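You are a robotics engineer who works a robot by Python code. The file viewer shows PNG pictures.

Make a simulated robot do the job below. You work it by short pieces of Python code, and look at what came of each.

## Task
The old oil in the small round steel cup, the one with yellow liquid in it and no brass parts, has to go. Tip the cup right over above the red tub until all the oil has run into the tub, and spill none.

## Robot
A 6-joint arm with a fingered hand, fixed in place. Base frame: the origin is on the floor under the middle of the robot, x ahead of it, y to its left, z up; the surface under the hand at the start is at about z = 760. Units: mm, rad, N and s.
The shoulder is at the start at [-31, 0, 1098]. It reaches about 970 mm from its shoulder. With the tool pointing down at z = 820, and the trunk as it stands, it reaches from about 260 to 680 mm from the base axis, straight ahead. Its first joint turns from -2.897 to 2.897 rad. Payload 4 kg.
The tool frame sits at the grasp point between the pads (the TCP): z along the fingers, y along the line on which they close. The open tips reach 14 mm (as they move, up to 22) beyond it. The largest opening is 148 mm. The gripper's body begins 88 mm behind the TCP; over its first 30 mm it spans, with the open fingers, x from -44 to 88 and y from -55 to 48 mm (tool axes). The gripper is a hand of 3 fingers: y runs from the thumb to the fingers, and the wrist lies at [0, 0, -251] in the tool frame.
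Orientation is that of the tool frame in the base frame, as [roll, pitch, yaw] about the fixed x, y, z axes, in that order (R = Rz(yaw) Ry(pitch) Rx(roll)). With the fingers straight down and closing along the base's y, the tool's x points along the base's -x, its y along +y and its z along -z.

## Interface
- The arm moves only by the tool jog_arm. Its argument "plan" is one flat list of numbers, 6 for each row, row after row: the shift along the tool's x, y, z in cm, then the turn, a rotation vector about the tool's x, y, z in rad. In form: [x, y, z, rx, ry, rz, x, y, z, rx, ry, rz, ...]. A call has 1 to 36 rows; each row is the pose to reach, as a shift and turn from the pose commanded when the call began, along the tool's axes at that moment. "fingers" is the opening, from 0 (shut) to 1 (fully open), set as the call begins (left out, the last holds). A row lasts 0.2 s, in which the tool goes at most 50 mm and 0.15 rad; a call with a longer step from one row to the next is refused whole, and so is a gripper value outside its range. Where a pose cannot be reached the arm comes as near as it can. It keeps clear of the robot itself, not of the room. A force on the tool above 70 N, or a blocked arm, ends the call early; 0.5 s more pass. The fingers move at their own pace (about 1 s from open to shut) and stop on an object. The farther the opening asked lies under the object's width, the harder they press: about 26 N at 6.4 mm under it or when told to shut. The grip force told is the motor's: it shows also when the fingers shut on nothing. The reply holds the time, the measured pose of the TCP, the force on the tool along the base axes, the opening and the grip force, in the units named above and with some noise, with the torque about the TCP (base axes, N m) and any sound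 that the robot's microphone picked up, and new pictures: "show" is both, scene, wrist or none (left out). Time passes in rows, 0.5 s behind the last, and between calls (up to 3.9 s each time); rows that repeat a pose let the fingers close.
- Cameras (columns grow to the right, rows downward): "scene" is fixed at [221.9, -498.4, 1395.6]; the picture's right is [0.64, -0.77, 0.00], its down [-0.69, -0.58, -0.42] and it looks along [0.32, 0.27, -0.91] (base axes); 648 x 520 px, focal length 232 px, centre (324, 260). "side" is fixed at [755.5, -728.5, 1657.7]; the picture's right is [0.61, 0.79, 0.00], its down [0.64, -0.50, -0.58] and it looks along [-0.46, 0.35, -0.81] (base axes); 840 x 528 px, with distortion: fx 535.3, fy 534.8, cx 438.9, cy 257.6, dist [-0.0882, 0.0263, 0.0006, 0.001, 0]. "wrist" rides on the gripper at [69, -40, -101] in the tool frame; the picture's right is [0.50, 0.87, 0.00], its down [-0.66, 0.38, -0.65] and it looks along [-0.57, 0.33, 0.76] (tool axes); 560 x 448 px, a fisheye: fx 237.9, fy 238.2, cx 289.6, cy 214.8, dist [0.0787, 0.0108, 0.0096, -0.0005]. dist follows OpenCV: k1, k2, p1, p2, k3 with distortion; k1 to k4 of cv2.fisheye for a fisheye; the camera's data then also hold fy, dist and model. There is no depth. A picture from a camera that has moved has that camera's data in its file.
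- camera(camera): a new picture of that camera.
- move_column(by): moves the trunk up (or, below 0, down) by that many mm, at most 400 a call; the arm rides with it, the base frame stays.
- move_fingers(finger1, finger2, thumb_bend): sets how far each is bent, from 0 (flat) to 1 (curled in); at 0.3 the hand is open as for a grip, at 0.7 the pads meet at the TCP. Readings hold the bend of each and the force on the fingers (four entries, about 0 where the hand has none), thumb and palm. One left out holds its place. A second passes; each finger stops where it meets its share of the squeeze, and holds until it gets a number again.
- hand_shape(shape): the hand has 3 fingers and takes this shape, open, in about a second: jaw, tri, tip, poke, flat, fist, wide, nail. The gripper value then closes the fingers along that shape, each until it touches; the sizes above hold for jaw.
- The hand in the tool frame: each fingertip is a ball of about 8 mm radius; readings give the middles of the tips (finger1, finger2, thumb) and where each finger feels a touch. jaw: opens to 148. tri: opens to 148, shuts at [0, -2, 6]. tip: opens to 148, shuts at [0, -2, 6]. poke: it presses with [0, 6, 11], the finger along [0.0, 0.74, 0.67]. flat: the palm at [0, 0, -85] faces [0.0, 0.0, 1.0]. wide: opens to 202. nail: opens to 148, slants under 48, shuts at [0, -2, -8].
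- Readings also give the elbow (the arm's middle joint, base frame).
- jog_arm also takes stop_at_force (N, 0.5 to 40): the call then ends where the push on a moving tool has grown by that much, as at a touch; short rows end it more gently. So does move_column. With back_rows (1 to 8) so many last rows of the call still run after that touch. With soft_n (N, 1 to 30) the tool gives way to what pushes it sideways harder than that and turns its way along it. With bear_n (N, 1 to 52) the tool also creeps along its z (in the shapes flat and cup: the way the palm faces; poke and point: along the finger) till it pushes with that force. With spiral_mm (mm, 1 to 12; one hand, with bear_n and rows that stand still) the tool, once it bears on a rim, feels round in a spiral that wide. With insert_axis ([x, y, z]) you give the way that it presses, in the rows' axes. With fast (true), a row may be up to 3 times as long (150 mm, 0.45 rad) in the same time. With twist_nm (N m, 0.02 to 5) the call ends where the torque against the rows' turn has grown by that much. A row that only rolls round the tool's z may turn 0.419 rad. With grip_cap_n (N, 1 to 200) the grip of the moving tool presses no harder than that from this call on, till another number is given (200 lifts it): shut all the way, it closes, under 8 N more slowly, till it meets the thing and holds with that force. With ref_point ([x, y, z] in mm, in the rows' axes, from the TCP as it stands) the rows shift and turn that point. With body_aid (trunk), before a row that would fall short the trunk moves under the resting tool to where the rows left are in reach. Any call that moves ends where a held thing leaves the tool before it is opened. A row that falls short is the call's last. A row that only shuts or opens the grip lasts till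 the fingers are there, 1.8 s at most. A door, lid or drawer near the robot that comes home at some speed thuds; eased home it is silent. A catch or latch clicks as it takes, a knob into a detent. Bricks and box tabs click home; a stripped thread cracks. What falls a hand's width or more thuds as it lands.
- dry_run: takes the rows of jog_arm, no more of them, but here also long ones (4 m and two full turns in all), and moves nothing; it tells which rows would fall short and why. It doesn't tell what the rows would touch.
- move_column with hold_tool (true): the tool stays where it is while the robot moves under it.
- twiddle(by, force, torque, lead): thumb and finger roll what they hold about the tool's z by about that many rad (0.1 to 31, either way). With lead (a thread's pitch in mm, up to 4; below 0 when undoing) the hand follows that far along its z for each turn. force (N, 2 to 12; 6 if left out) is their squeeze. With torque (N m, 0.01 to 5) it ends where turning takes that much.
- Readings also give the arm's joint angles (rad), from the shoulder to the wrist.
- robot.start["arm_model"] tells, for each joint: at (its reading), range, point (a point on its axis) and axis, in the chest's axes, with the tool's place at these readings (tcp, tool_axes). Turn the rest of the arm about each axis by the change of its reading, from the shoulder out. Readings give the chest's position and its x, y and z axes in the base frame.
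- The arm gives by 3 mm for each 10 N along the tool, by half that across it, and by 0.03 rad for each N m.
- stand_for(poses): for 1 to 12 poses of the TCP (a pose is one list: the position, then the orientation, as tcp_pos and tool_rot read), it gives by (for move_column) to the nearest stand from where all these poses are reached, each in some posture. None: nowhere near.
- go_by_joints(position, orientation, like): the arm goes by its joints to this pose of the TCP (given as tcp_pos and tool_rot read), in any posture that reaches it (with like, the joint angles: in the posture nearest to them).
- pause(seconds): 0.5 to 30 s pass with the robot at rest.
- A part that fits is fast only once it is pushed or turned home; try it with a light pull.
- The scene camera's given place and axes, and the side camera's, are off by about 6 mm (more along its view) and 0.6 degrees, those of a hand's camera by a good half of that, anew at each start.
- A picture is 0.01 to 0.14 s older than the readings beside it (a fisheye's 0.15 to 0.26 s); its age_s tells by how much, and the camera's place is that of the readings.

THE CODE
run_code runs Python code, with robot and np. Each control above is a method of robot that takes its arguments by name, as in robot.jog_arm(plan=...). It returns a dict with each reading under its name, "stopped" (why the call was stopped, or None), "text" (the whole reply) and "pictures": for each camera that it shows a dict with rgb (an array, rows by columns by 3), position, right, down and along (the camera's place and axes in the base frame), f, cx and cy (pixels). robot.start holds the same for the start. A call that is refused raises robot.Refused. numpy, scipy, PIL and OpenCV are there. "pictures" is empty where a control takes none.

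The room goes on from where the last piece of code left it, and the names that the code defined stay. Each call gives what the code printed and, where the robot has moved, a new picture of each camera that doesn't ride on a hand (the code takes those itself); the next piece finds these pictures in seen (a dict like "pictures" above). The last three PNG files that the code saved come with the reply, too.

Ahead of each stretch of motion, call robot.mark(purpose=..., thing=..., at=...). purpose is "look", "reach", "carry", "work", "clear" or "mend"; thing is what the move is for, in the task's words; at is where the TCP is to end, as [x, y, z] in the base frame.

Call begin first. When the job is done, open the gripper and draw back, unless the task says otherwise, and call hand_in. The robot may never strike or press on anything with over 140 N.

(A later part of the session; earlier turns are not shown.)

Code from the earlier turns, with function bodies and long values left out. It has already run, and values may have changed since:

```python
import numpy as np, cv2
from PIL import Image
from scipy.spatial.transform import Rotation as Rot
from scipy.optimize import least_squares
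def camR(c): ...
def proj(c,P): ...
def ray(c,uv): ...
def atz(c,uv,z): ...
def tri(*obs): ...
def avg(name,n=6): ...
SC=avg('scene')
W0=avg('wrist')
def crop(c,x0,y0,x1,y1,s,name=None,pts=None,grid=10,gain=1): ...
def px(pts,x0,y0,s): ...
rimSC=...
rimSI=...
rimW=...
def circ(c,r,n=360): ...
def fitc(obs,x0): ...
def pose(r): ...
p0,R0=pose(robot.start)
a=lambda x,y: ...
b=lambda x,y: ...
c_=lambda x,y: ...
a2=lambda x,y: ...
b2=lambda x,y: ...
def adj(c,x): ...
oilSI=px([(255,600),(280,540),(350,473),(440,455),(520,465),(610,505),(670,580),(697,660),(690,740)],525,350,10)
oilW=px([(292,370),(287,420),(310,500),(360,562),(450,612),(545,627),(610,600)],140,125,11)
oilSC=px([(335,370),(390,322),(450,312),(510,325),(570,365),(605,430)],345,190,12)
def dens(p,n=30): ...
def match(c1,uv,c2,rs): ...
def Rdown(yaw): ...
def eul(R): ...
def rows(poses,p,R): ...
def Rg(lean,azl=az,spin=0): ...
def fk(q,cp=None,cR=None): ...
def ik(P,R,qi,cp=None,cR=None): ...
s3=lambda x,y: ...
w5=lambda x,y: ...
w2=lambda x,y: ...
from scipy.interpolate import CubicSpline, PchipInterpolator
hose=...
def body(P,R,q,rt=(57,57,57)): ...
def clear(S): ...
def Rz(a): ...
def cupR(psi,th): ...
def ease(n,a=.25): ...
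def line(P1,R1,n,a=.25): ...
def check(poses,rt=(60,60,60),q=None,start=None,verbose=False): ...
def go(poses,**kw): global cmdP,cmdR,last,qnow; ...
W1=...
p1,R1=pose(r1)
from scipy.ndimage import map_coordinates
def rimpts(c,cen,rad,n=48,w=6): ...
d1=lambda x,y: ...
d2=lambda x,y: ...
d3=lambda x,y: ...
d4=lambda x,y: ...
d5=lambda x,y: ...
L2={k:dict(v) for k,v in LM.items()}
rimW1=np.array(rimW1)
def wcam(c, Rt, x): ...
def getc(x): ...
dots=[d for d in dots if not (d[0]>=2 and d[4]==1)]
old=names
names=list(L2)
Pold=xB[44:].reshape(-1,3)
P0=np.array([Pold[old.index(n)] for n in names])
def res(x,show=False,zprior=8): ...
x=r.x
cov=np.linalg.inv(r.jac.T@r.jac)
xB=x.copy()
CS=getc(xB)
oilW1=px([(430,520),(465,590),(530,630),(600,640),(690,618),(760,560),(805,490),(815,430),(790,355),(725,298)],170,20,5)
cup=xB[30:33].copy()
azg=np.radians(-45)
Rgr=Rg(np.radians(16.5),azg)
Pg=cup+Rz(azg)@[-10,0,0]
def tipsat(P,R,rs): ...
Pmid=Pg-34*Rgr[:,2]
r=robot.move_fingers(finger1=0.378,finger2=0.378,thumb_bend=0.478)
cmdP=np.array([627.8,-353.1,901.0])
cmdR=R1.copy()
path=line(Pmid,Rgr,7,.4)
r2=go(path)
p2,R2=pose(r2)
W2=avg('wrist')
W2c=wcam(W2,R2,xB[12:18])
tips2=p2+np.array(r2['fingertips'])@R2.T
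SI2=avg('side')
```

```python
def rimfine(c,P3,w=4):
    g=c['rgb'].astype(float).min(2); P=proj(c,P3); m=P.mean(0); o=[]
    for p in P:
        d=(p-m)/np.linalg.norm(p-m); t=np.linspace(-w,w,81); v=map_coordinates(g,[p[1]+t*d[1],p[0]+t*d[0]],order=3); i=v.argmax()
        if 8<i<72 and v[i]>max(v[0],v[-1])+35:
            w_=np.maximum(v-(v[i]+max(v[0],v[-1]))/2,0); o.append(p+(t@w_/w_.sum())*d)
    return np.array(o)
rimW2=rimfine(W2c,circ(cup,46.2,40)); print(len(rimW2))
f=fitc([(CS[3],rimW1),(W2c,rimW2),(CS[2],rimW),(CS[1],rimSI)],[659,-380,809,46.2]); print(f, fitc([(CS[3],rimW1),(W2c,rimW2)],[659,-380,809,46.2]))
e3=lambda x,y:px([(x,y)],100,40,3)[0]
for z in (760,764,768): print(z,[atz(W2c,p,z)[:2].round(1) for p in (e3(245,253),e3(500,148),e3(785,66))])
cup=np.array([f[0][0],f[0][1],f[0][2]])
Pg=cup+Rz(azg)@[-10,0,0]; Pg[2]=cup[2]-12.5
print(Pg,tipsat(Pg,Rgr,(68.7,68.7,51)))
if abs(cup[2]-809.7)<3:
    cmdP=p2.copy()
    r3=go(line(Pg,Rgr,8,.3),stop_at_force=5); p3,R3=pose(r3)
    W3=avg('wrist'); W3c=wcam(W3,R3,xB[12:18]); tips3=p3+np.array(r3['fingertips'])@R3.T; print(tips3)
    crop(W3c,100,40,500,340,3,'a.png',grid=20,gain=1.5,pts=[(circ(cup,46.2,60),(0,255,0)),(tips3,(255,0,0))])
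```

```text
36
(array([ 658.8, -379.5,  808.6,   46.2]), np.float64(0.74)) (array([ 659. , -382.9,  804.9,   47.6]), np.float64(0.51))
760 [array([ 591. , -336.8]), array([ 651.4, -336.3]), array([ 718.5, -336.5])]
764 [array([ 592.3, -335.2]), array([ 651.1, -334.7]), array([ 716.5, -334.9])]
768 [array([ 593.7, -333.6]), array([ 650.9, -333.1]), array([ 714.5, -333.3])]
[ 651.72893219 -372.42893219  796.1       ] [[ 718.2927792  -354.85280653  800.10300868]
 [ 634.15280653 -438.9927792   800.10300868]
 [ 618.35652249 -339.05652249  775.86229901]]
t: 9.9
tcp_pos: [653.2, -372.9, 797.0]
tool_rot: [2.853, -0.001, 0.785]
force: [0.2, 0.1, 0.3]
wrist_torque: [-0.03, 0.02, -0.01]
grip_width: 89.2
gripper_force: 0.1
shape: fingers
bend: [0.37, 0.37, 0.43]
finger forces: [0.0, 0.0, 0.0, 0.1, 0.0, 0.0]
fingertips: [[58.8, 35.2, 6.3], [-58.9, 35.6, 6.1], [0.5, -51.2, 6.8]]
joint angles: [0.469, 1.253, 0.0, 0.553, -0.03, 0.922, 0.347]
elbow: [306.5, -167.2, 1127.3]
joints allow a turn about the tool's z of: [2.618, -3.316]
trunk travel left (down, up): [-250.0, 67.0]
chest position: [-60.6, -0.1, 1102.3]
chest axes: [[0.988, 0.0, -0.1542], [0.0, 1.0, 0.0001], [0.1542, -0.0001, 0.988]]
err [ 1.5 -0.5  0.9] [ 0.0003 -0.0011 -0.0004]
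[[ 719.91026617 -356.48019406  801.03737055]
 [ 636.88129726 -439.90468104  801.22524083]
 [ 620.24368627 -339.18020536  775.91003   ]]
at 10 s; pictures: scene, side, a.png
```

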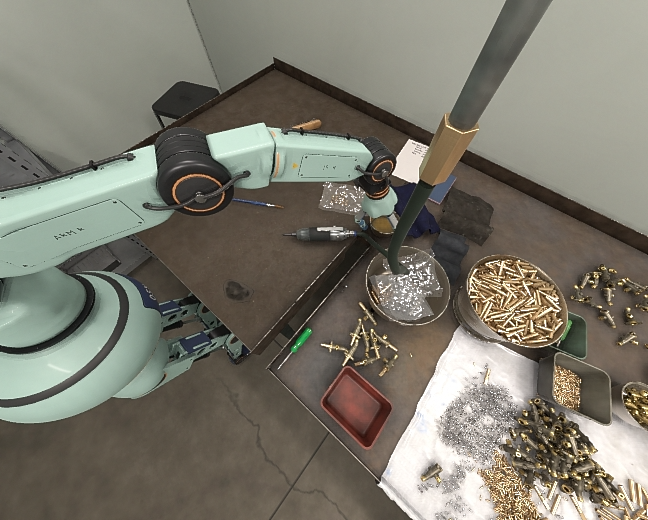

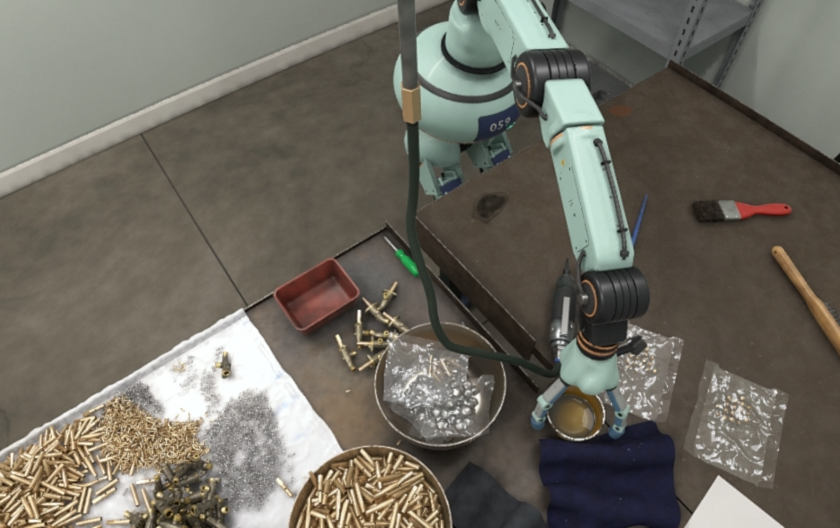

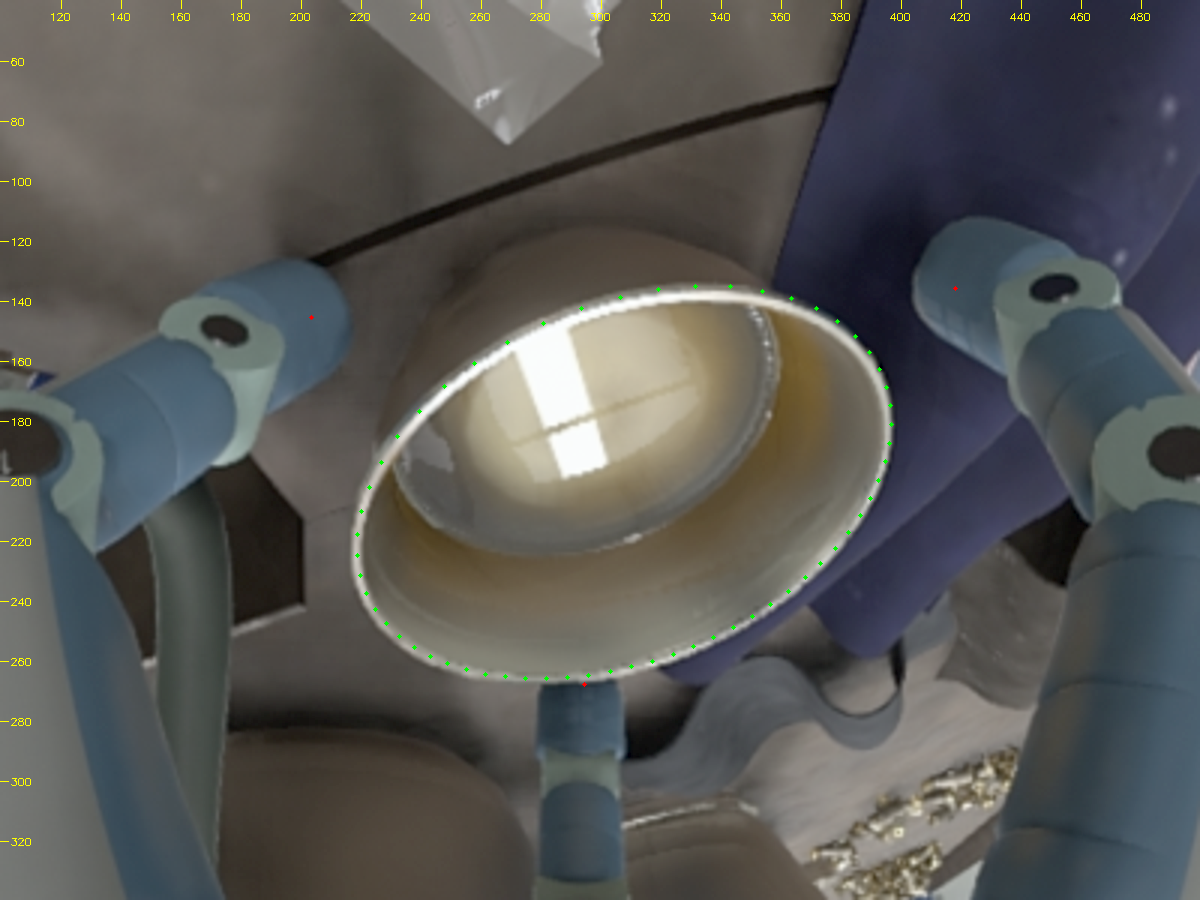

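```python
r4=robot.move_fingers(finger1=0.68,finger2=0.68,thumb_bend=0.68); print(r4['text']); p4,R4=pose(r4)
W4=avg('wrist'); W4c=wcam(W4,R4,xB[12:18]); tips4=p4+np.array(r4['fingertips'])@R4.T; print(tips4)
crop(W4c,100,40,500,340,3,'a.png',grid=20,gain=1.5,pts=[(circ(cup,46.2,60),(0,255,0)),(tips4,(255,0,0))])
```

```text
t: 11.2
tcp_pos: [653.2, -372.8, 796.8]
tool_rot: [2.853, -0.001, 0.785]
force: [0.3, 0.9, 0.9]
mean force: [-0.4, 0.22, 0.4]
wrist_torque: [0.01, 0.01, 0.01]
grip_width: 40.8
gripper_force: 3.4
shape: fingers
bend: [0.47, 0.46, 0.67]
finger forces: [2.9, 2.6, 0.0, 0.1, 1.2, 0.0]
fingertips: [[43.5, 24.1, 10.1], [-45.1, 25.3, 10.0], [-0.2, -9.7, 4.2]]
touch: [[45.4, 29.9, -18.7], [-46.4, 32.2, -19.8], [-0.6, -4.2, 3.7]]
joint angles: [0.469, 1.255, 0.0, 0.553, -0.03, 0.923, 0.346]
elbow: [306.5, -167.2, 1127.3]
trunk travel left (down, up): [-250.0, 67.0]
chest position: [-60.5, -0.0, 1102.2]
chest axes: [[0.988, 0.0, -0.1542], [0.0, 1.0, 0.0], [0.1542, 0.0, 0.988]]
[[ 702.33516805 -360.42754868  794.02012427]
 [ 640.45328647 -423.84616644  794.36891264]
 [ 647.33554729 -367.20422863  790.01284028]]
at 13 s; pictures: scene, side, a.png
```

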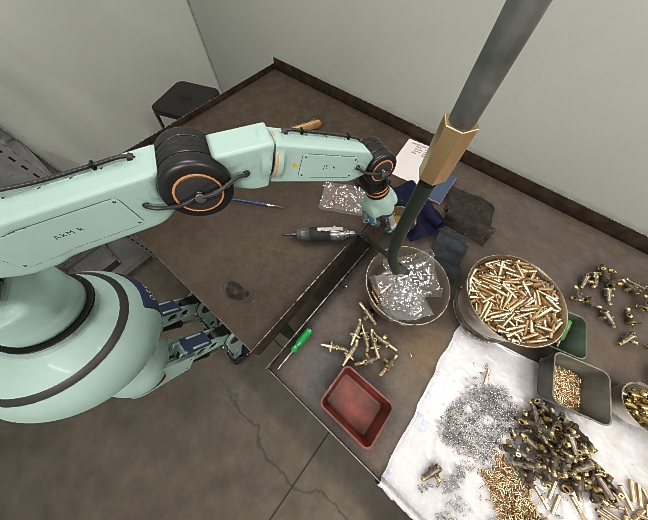

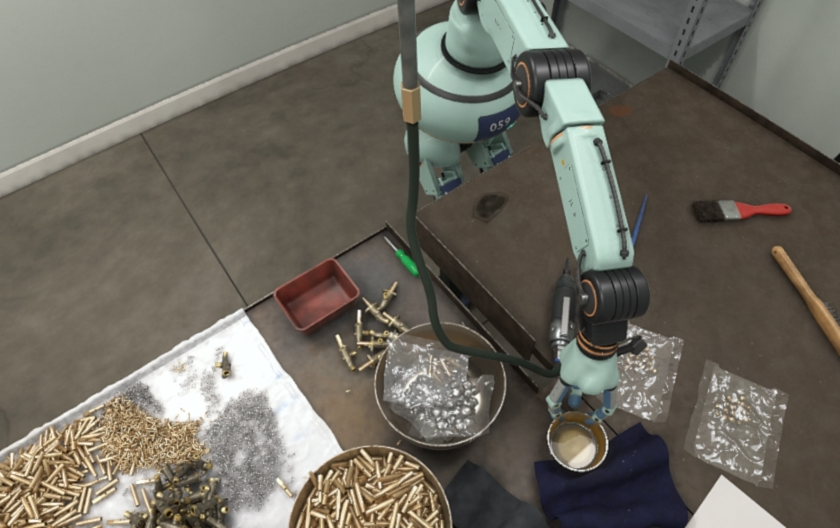

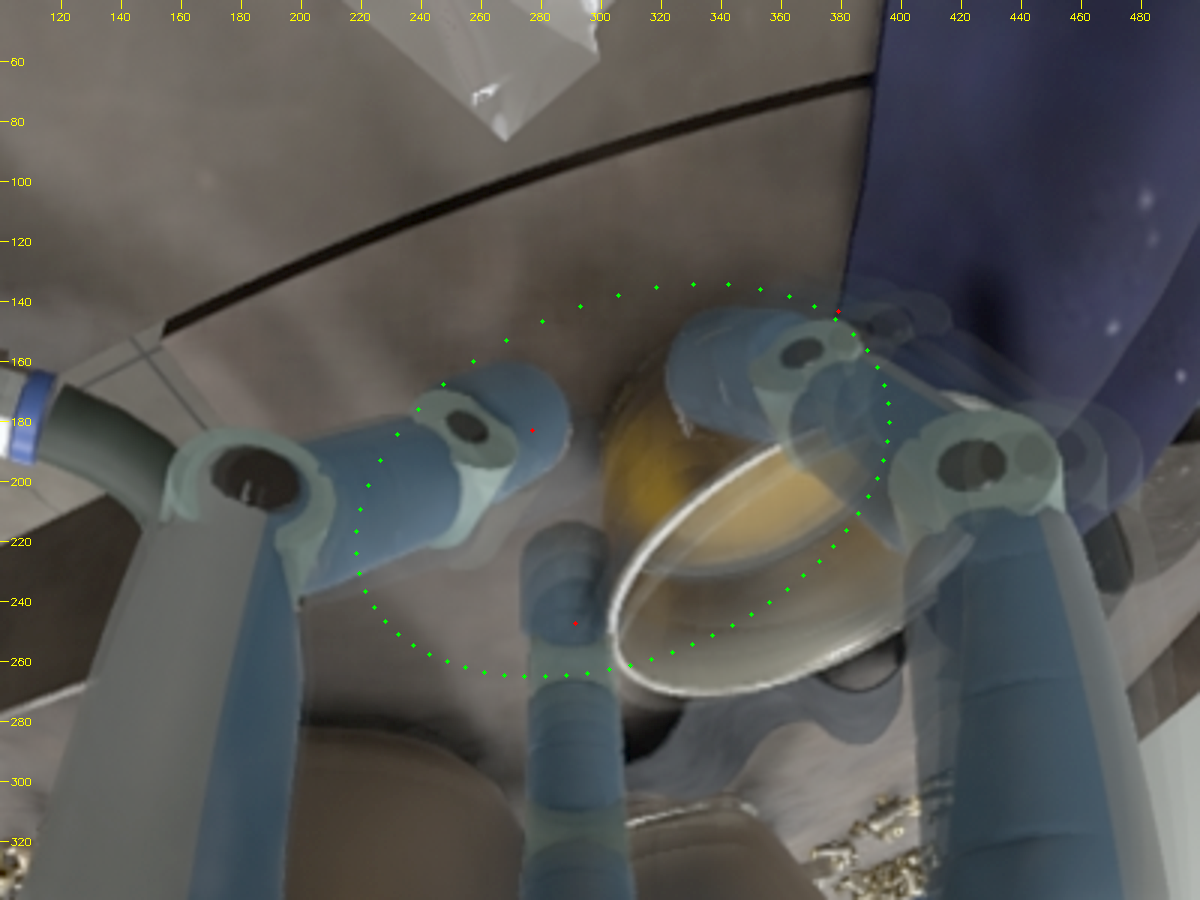

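```python
W5=avg('wrist'); SI5=avg('side'); SC5=avg('scene')
W5c=wcam(W5,R4,xB[12:18]); SI5c=adj(SI5,xB[6:12]); SC5c=adj(SC5,xB[:6])
crop(W5c,160,40,560,340,3,'a.png',grid=20,gain=1.5)
crop(SI5c,510,350,720,528,5,'b.png',grid=20,gain=1.5)
im=np.hstack([crop(SC,350,160,470,260,6,None,grid=20,gain=1.5),crop(SC5,350,160,470,260,6,None,grid=20,gain=1.5)]); Image.fromarray(im).save('c.png')
```

```text
at 13 s; pictures: a.png, b.png, c.png
```

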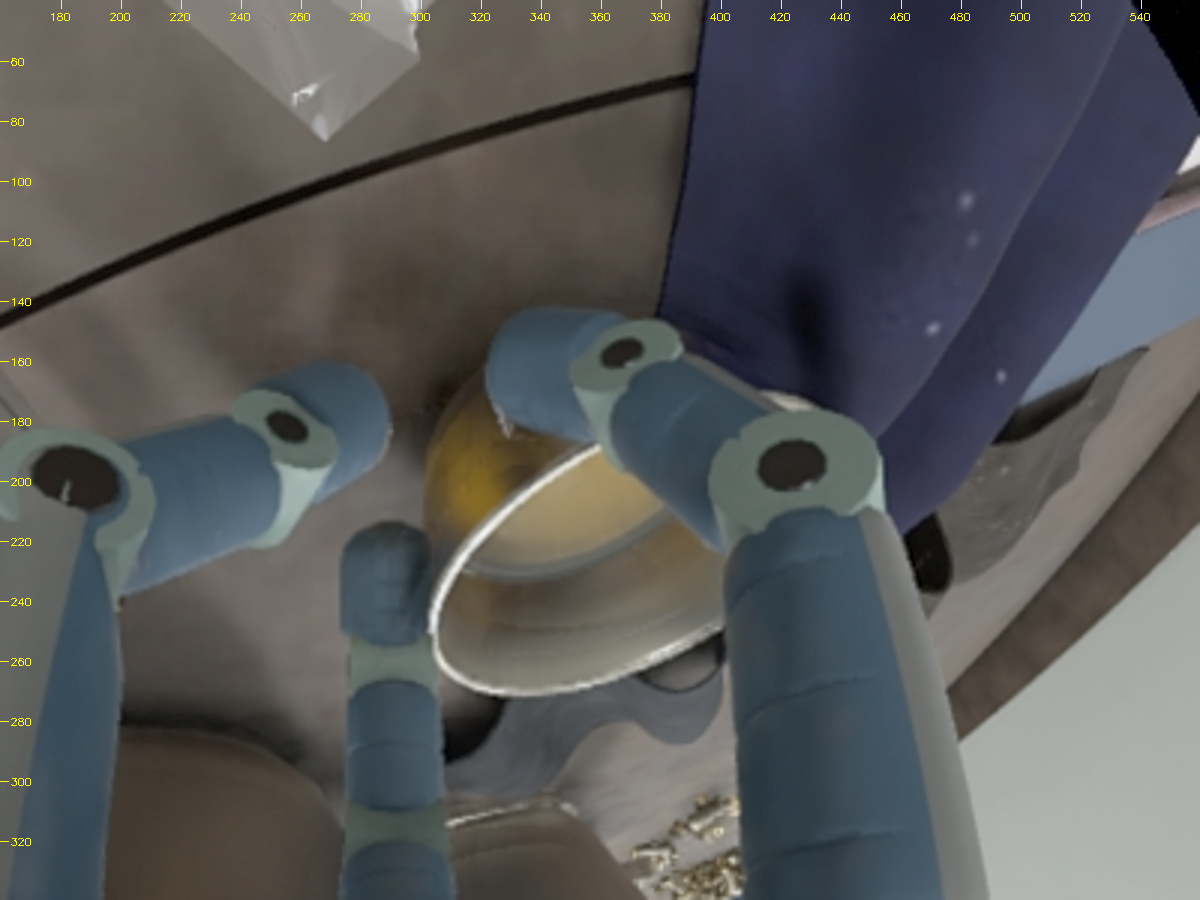

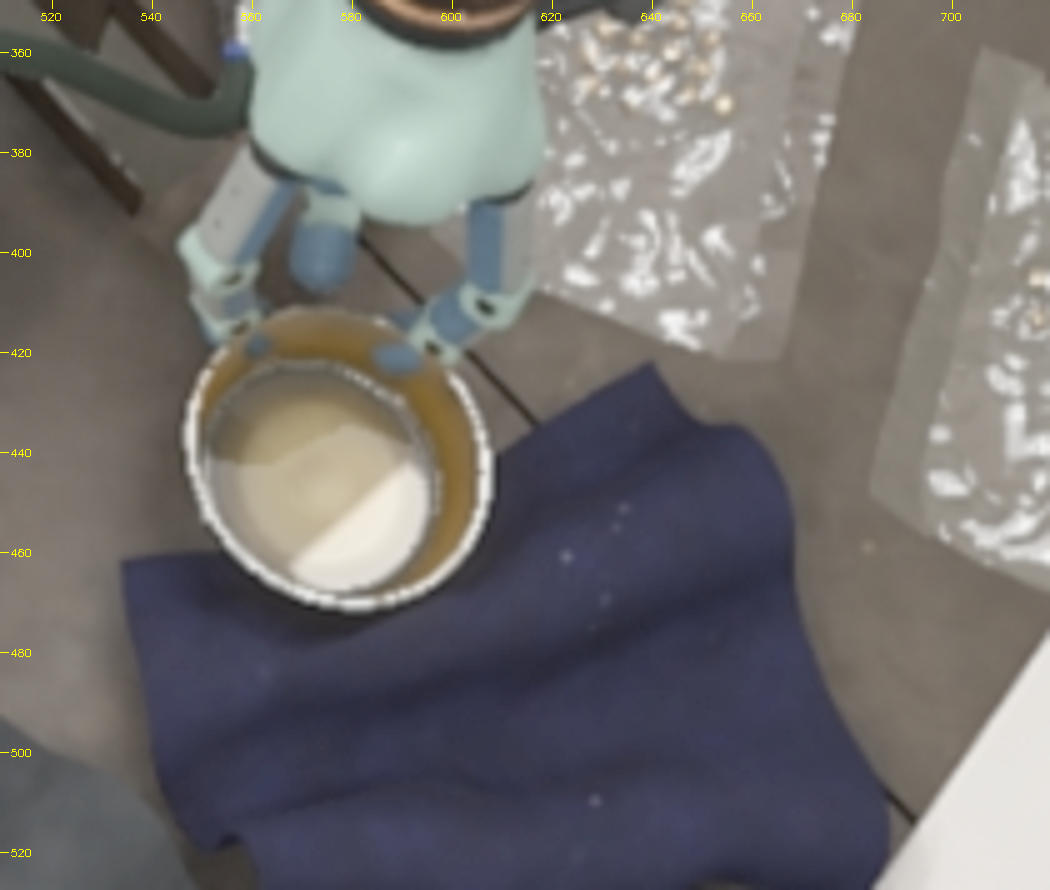

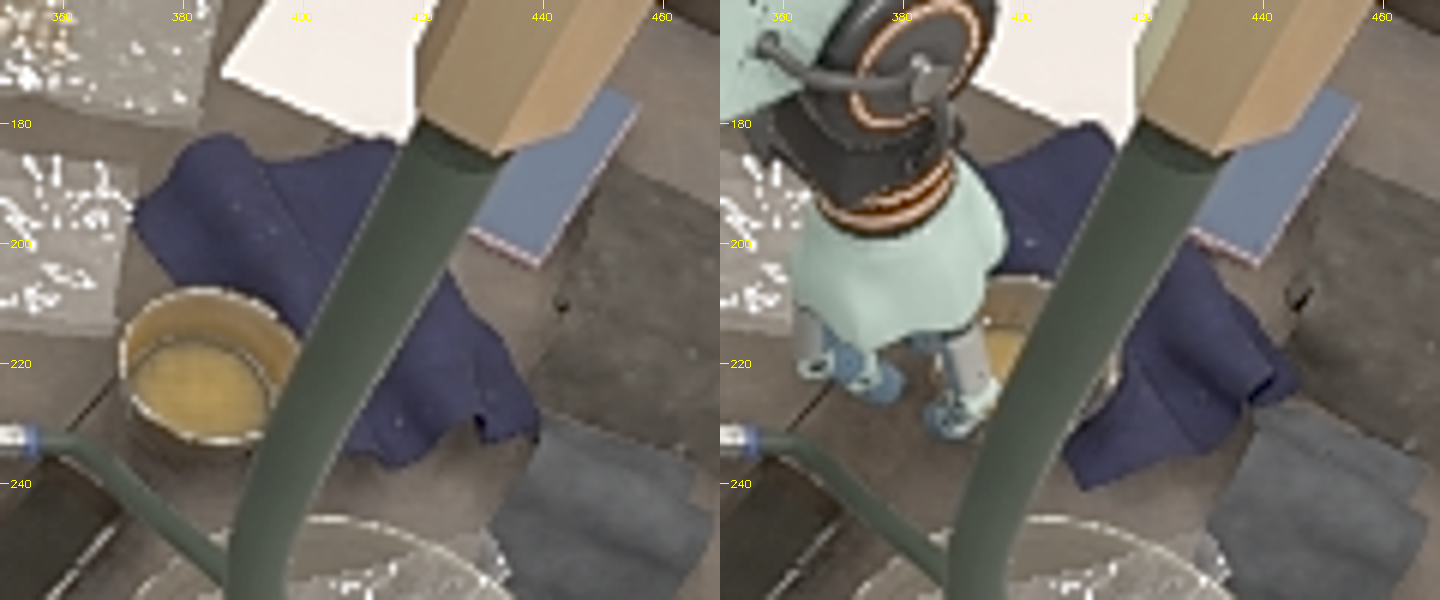

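```python
rimSI5=px([(190,440),(198,395),(225,350),(270,318),(320,308),(440,362),(470,405),(486,465),(478,520),(440,575),(400,598),(360,604),(300,592),(245,556),(205,500)],510,350,5)
rimW5=px([(600,448),(540,482),(490,525),(455,570),(436,615),(440,655),(470,683),(520,693),(590,683),(650,662),(715,630),(785,397)],160,40,3)
def fit3(obs,x0,rad=46.2):
    def res(x):
        n=np.array([x[3],x[4],1.]);n/=np.linalg.norm(n);o=[]
        for c,pts in obs:
            for p in pts:
                d=ray(c,p);P=c['position']+d*((x[:3]-c['position'])@n)/(d@n);o.append(np.linalg.norm(P-x[:3])-rad)
        return o
    r=least_squares(res,np.r_[x0,0,0]);return r.x.round(3),np.std(r.fun).round(2)
print(fit3([(SI5c,rimSI5),(W5c,rimW5)],[690,-410,810]), fitc([(SI5c,rimSI5),(W5c,rimW5)],[690,-410,810,46]))
print('check old',fit3([(CS[1],rimSI),(W2c,rimW2)],[659,-380,810]))
f5=lambda x,y:px([(x,y)],510,350,5)[0]; g5=lambda x,y:px([(x,y)],160,40,3)[0]
for n,u,v in [('s1',f5(566,556),g5(933,328)),('s2',f5(624,509),g5(965,200)),('s3',f5(595,800),g5(1001,376))]:
    print(n,tri((SI5c,u),(W5c,v)), xB[44:].reshape(-1,3)[names.index(n)].round(1))
print('corners now',atz(SI5c,f5(121,562),772).round(),atz(SI5c,f5(653,362),770).round(),'before',atz(CS[1],(538,439.3),772).round(),atz(CS[1],d2(660,403),770).round())
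oilSI5=px([(205,440),(220,400),(262,370),(310,362),(370,378),(420,425),(436,490),(425,545),(390,585)],510,350,5)
oilW5=px([(460,568),(510,577),(570,568),(620,545),(665,515)],160,40,3)
print('oil',fitc([(SI5c,oilSI5),(W5c,oilW5)],[690,-410,782,38]))
# finger joints in the tool frame
def dot(c,p,R,uv,an,sd,hw):
    an=np.radians(an); e=np.array([np.cos(an),np.sin(an),0]); t=np.array([-np.sin(an),np.cos(an),0])
    d=R.T@ray(c,uv); o=R.T@(c['position']-p); P=o+d*(sd*hw-o@t)/(d@t); return np.array([P@e,P[2]]).round(1)
print('82',dot(CS[2],p0,R0,w5(532,938),-90,1,9.1),dot(CS[2],p0,R0,w5(628,648),-90,1,7.6))
print('66',dot(CS[3],p1,R1,w2(187,376),-90,1,9.1),dot(CS[3],p1,R1,w2(306,281),-90,1,7.6))
print('51',dot(W3c,p3,R3,e3(22,443),-90,1,9.1),dot(W3c,p3,R3,e3(224,330),-90,1,7.6))
print('10',dot(W5c,p4,R4,g5(76,478),-90,1,9.1),dot(W5c,p4,R4,g5(287,427),-90,1,7.6))
print('f1 now',dot(W5c,p4,R4,g5(792,465),30,-1,9.1),dot(W5c,p4,R4,g5(622,352),30,-1,7.6))
print('bag',[atz(CS[1],p,770).round() for p in [(597,392),(620,318),(683,337),(665,421)]])
```

```text
(array([ 694.752, -411.916,  811.509,   -0.004,    0.004]), np.float64(0.4)) (array([ 694.8, -411.9,  811.6,   46.4]), np.float64(0.41))
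check old (array([ 658.385, -379.442,  808.149,    0.004,    0.001]), np.float64(0.32))
s1 (array([ 761.5, -376.6,  804.1]), [array([-0.2, -0. ]), array([ 0.4, -0.2])]) [ 754.7 -356.6  805.8]
s2 (array([ 763. , -350.1,  800.7]), [array([-0.4,  0. ]), array([ 0.9, -0.6])]) [ 761.6 -331.6  801.4]
s3 (array([ 816.7, -419.4,  793.1]), [array([-0.2, -0. ]), array([ 0.4, -0.2])]) [ 798.  -415.8  789.3]
corners now [ 674. -478.  772.] [ 737. -291.  770.] before [ 652. -447.  772.] [ 747. -273.  770.]
oil (array([ 694.4, -411.5,  780.8,   38.6]), np.float64(0.89))
82 [ 65.8 -51. ] [ 78.1 -19.7]
66 [ 68.4 -53.5] [ 66.4 -19. ]
51 [ 66.7 -49.8] [ 58.3 -17.2]
10 [ 44.9 -42.2] [ 23.3 -15.2]
f1 now [ 50.3 -43. ] [40.2 -7.7]
bag [array([ 655., -310.,  770.]), array([ 581., -169.,  770.]), array([ 681., -105.,  770.]), array([ 763., -256.,  770.])]
at 13 s; pictures: none, as the robot has not moved
```

```python
print(robot.dry_run(plan=[0,0,0,0,0,0])['text'])
cup5=np.array([694.8,-411.9,810.0])
azp=np.radians(-43); up=np.array([0,0,1.]); op=Rz(azp)@[1,0,0]
Rp=Rg(np.radians(21),azp)
Ppin=cup5-37.5*op; Ppin[2]=800.5
Pab=Ppin-29*Rp[:,2]
def spl(wps,n,a=.3,w=150):
    Ps=np.array([cmdP]+[np.array(p,float) for p,_ in wps]); Rs=[cmdR]+[R for _,R in wps]
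    rv=np.array([Rot.from_matrix(R@cmdR.T).as_rotvec() for R in Rs])
    X=np.c_[Ps,rv*w]; s=np.r_[0,np.cumsum(np.linalg.norm(np.diff(X,axis=0),axis=1))]
    f=PchipInterpolator(s/s[-1],X); return [(v[:3],Rot.from_rotvec(v[3:]/w).as_matrix()@cmdR) for v in f(ease(n,a))]
cmdP=p4.copy()
mid=lambda s:Rot.from_rotvec(s*Rot.from_matrix(Rp@cmdR.T).as_rotvec()).as_matrix()@cmdR
path=spl([(cmdP-7*op+5*up,mid(.05)),(cmdP-11*op+22*up,mid(.4)),(cmdP-3*op+33*up,mid(.8)),(Pab,Rp)],8,.35)
check(path,(23,23,23))
for P,R in path+[(Ppin,Rp)]:
    T=tipsat(P,R,(23,23,23)); print(P.round(1),np.hypot(*(T[:,:2]-cup5[:2]).T).round(1),T[:,2].round(1))
print(robot.dry_run(plan=rows(path+[(Ppin,Rp)],cmdP,cmdR))['text'])
```

```text
every row is in reach
fingertips at the last pose, as now bent (base frame): [[676.0, -366.0, 791.0], [647.0, -397.0, 791.0], [647.0, -366.0, 788.0]]
n 8 max step [10.742  0.026] clear [153.  65.  50. 107.  26.] ikerr 0.0 
 qmin [ 0.47  1.1   0.    0.57 -0.05  0.78  0.32] qmax [ 0.47  1.24  0.    0.8  -0.03  0.92  0.35] dq [0.   0.05 0.   0.08 0.01 0.04 0.01]
[ 652.4 -372.1  797.3] [48.9 50.4 78.5] [794.8 794.8 785. ]
[ 648.8 -368.7  800.6] [53.5 54.9 83.5] [798.1 798.1 788.2]
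[ 646.2 -366.3  808.9] [56.9 58.1 86.8] [806.6 806.6 796.4]
[ 645.2 -365.3  819.1] [58.4 59.2 88. ] [817.  817.  806.1]
[ 648.9 -368.8  828.5] [53.8 54.1 82.6] [826.7 826.7 815.1]
[ 654.6 -374.2  829.6] [46.7 46.7 74.6] [828.  828.  815.9]
[ 658.9 -378.4  828.1] [41.4 41.4 68.5] [826.6 826.6 814.3]
[ 659.8 -379.2  827.6] [40.3 40.3 67.2] [826.1 826.1 813.7]
[ 667.4 -386.3  800.5] [31.7 31.7 56.8] [799.  799.  786.7]
every row is in reach
fingertips at the last pose, as now bent (base frame): [[691.0, -379.0, 796.0], [663.0, -411.0, 796.0], [662.0, -380.0, 791.0]]
at 13 s; pictures: scene, side
```

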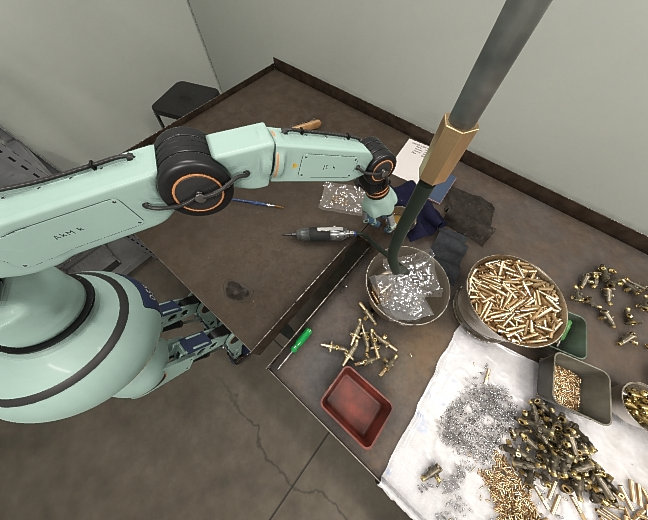

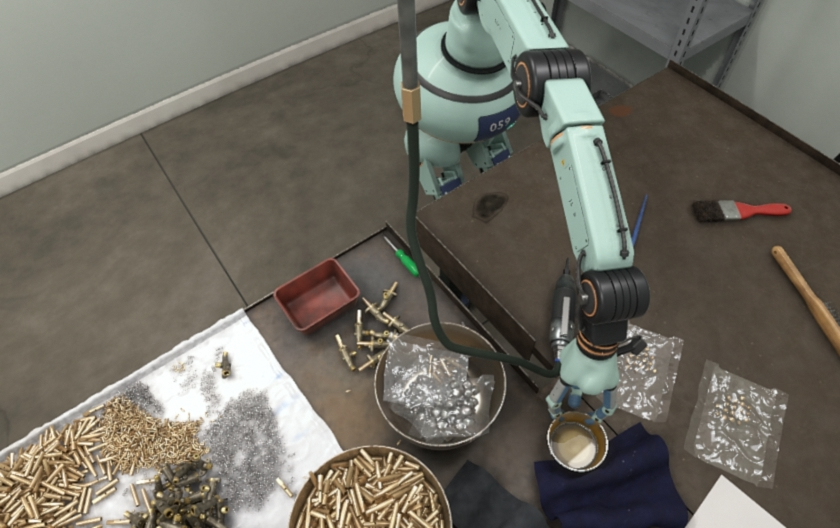

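```python
robot.mark(purpose='mend',thing='small round steel cup, pushed out of reach by the first grip',at=[float(v) for v in Ppin])
pa=spl([(cmdP-7*op+5*up,mid(.05)),(cmdP-11*op+22*up,mid(.4)),(cmdP-8*op+32*up,mid(.7))],4,.4)
go(pa)
r6=go(line(Pab,Rp,3,.45),fingers=0.2,grip_cap_n=10); p6,R6=pose(r6)
W6=avg('wrist',8); W6=avg('wrist',4); W6c=wcam(W6,R6,xB[12:18]); tips6=p6+np.array(r6['fingertips'])@R6.T; print(tips6)
SI6c=adj(avg('side'),xB[6:12])
crop(W6c,160,40,560,340,3,'a.png',grid=20,gain=1.5,pts=[(circ(cup5,46.2,60),(0,255,0)),(tips6,(255,0,0))])
crop(SI6c,510,350,720,528,5,'b.png',grid=20,gain=1.5,pts=[(circ(cup5,46.2,60),(0,255,0)),(tips6,(255,0,0))])
```

```text
t: 13.8
tcp_pos: [646.6, -366.6, 829.8]
tool_rot: [2.793, 0.002, 0.807]
force: [-0.2, -0.2, -0.9]
wrist_torque: [0.03, 0.02, -0.01]
grip_width: 3.0
gripper_force: 0.1
shape: fingers
bend: [0.69, 0.68, 0.68]
finger forces: [0.1, 0.0, 0.0, 0.0, 0.0, 0.0]
fingertips: [[10.1, 3.7, 6.1], [-10.5, 2.3, 6.0], [-0.2, -11.8, 6.0]]
joint angles: [0.464, 1.08, 0.0, 0.834, -0.058, 0.757, 0.351]
elbow: [302.5, -154.6, 1189.9]
joints allow a turn about the tool's z of: [2.618, -3.316]
trunk travel left (down, up): [-250.0, 67.0]
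chest position: [-60.6, -0.0, 1102.3]
chest axes: [[0.988, 0.0, -0.1542], [0.0, 1.0, 0.0], [0.1542, 0.0, 0.988]]
err [-0.7  0.7  1. ] [-0.0055 -0.0025 -0.0028]
t: 14.6
tcp_pos: [659.6, -378.6, 829.6]
tool_rot: [2.775, -0.003, 0.816]
force: [0.6, 0.2, 0.2]
wrist_torque: [0.01, 0.0, 0.01]
grip_width: 27.5
gripper_force: 0.0
shape: jaw
bend: [0.62, 0.62, 0.62]
finger forces: [0.0, 0.0, 0.1, 0.1, 0.0, 0.1]
fingertips: [[19.2, 11.2, 5.6], [-19.2, 10.5, 6.4], [-0.5, -22.9, 6.4]]
joint angles: [0.473, 1.143, 0.0, 0.705, -0.045, 0.805, 0.326]
elbow: [299.3, -161.3, 1167.5]
joints allow a turn about the tool's z of: [2.618, -3.316]
trunk travel left (down, up): [-250.0, 67.0]
chest position: [-60.5, -0.1, 1102.3]
chest axes: [[0.988, 0.0, -0.1543], [0.0, 1.0, 0.0001], [0.1543, -0.0001, 0.988]]
err [-0.2  0.6  2. ] [ 0.0021 -0.0021 -0.0043]
[[ 681.8353535  -373.15085666  828.44419218]
 [ 655.26099773 -400.86826943  827.33124798]
 [ 645.38529852 -365.85772277  815.41562011]]
at 15 s; pictures: scene, side, a.png, b.png
```

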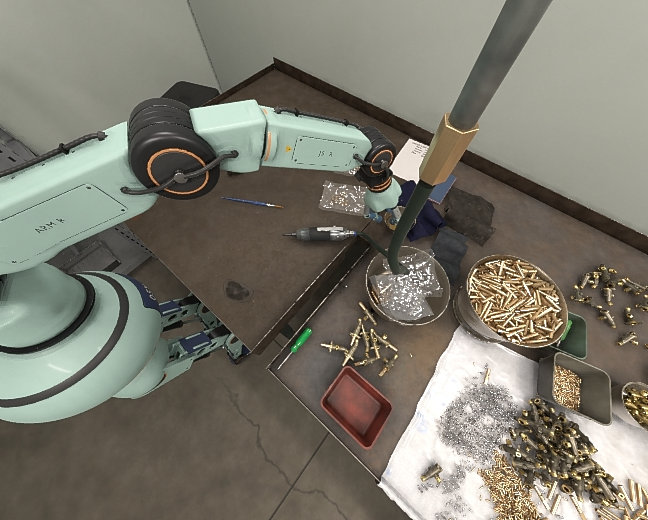

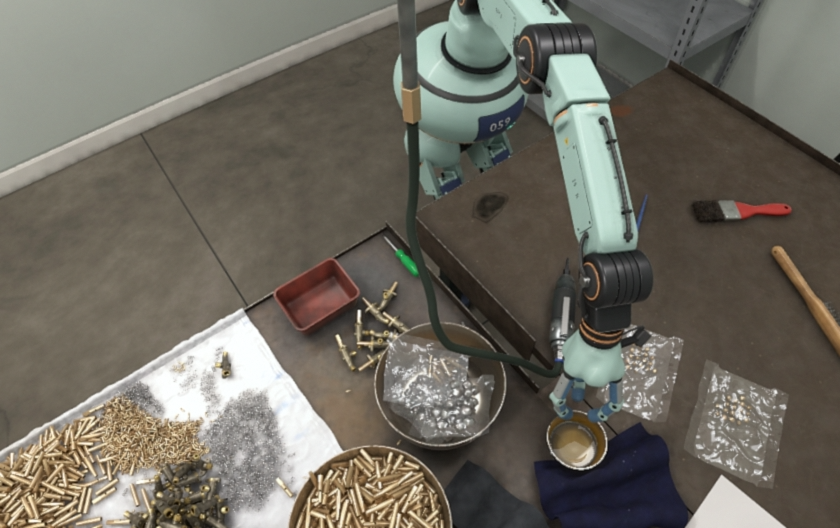

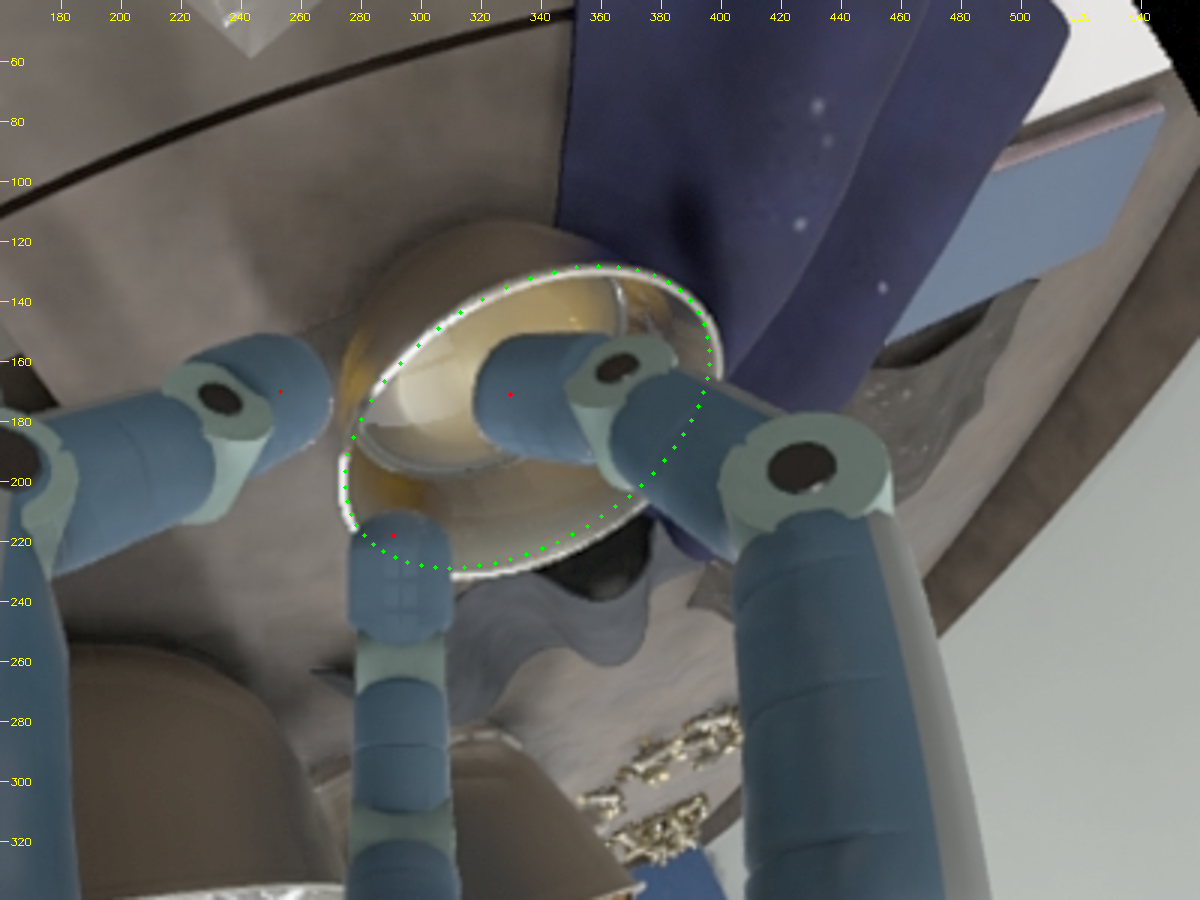

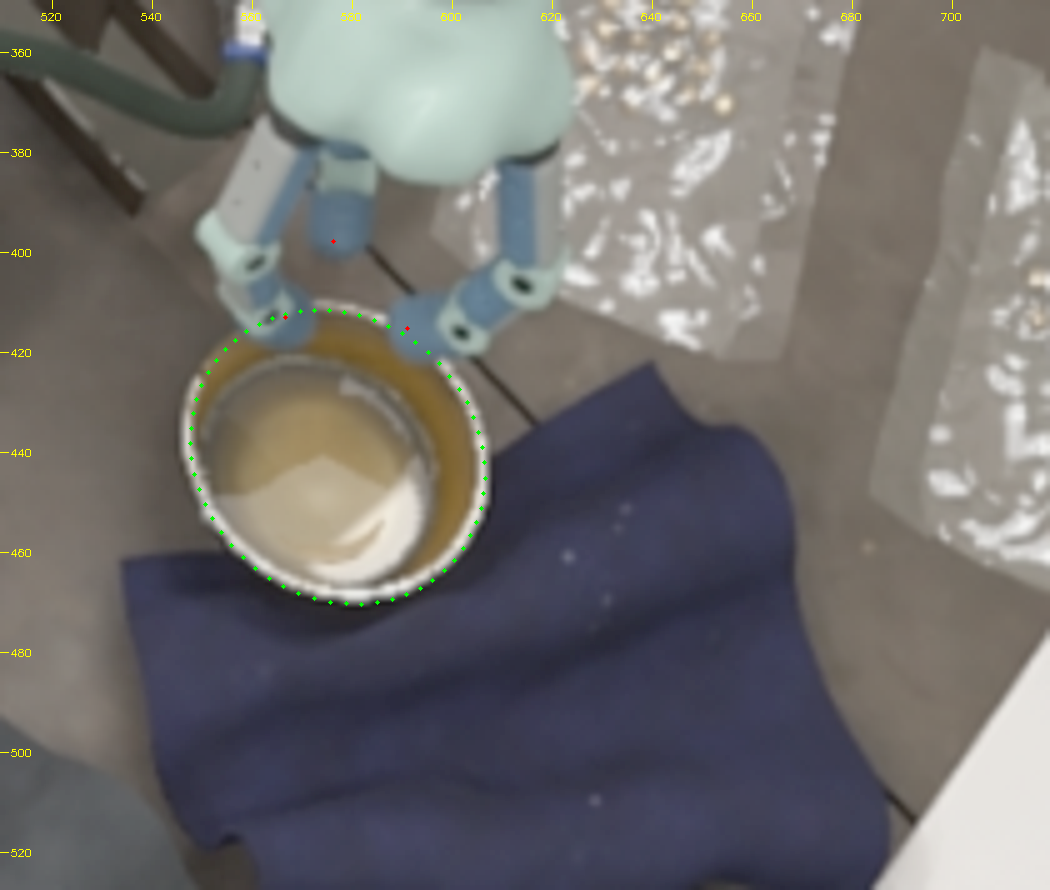

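```python
rs6=rimfine(SI6c,circ(cup5,46.2,40),w=3); rw6=rimfine(W6c,circ(cup5,46.2,60),w=5); print(len(rs6),len(rw6))
f=fit3([(SI6c,rs6),(W6c,rw6)],cup5); print(f, fitc([(SI6c,rs6)],[694,-411,810,46.2])[1])
def fitxy(c,pts,z,rad=46.2):
    Q=np.array([atz(c,p,z)[:2] for p in pts]); r=least_squares(lambda x:np.hypot(*(Q-x).T)-rad,Q.mean(0),loss='soft_l1',f_scale=.5); return r.x.round(1),np.median(np.abs(r.fun)).round(2)
print(fitxy(SI6c,rs6,809.5),fitxy(W6c,rw6,809.5),fitxy(CS[1],rimSI,809.5))
cup6=np.r_[(fitxy(SI6c,rs6,809.5)[0]+fitxy(W6c,rw6,809.5)[0])/2,809.5]; print(cup6)
Ppin=cup6-36.5*op; Ppin[2]=801.5
T=tipsat(Ppin,Rp,(22,22,23)); print(Ppin,np.hypot(*(T[:,:2]-cup6[:2]).T).round(1),T[:,2].round(1))
if np.linalg.norm(cup6-cup5)<5:
    cmdP=cmdP+[-.4,.6,1.3]
    r7=go(line(Ppin,Rp,7,.3),stop_at_force=3); p7,R7=pose(r7)
    W7c=wcam(avg('wrist'),R7,xB[12:18]); tips7=p7+np.array(r7['fingertips'])@R7.T; print(tips7)
    SI7c=adj(avg('side'),xB[6:12])
    crop(W7c,160,40,560,340,3,'a.png',grid=20,gain=1.5,pts=[(circ(cup6,46.2,60),(0,255,0)),(tips7,(255,0,0))])
    crop(SI7c,510,350,720,528,5,'b.png',grid=20,gain=1.5,pts=[(circ(cup6,46.2,60),(0,255,0)),(tips7,(255,0,0))])
```

```text
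31 31
(array([ 693.574, -411.507,  812.916,   -0.046,    0.022]), np.float64(0.47)) 0.0
(array([ 692.7, -410.2]), np.float64(0.29)) (array([ 694.5, -413.2]), np.float64(0.38)) (array([ 659. , -379.9]), np.float64(0.17))
[ 693.6 -411.7  809.5]
[ 666.90558989 -386.80705986  801.5       ] [30.7 30.7 55.8] [799.8 799.8 787.7]
t: 16.4
tcp_pos: [669.8, -387.2, 802.0]
tool_rot: [2.775, -0.003, 0.816]
force: [0.3, 0.5, 1.2]
wrist_torque: [-0.02, -0.04, 0.01]
grip_width: 27.4
gripper_force: 0.0
shape: jaw
bend: [0.62, 0.62, 0.62]
finger forces: [0.1, 0.1, 0.0, 0.0, 0.0, 0.0]
fingertips: [[19.8, 11.1, 5.1], [-19.2, 10.5, 6.4], [-0.5, -22.9, 6.4]]
joint angles: [0.475, 1.269, 0.0, 0.524, -0.042, 0.86, 0.319]
elbow: [305.0, -168.6, 1123.3]
joints allow a turn about the tool's z of: [2.618, -3.316]
trunk travel left (down, up): [-250.0, 67.0]
chest position: [-60.6, -0.0, 1102.3]
chest axes: [[0.9881, 0.0, -0.1541], [0.0, 1.0, 0.0], [0.1541, 0.0, 0.9881]]
err [ 2.9 -0.4  0.5] [ 0.0021 -0.0021 -0.0043]
[[ 692.24700439 -381.12800242  801.27692362]
 [ 665.46099773 -409.46826943  799.73124798]
 [ 655.58529852 -374.45772277  787.81562011]]
at 16 s; pictures: scene, side, a.png, b.png
```

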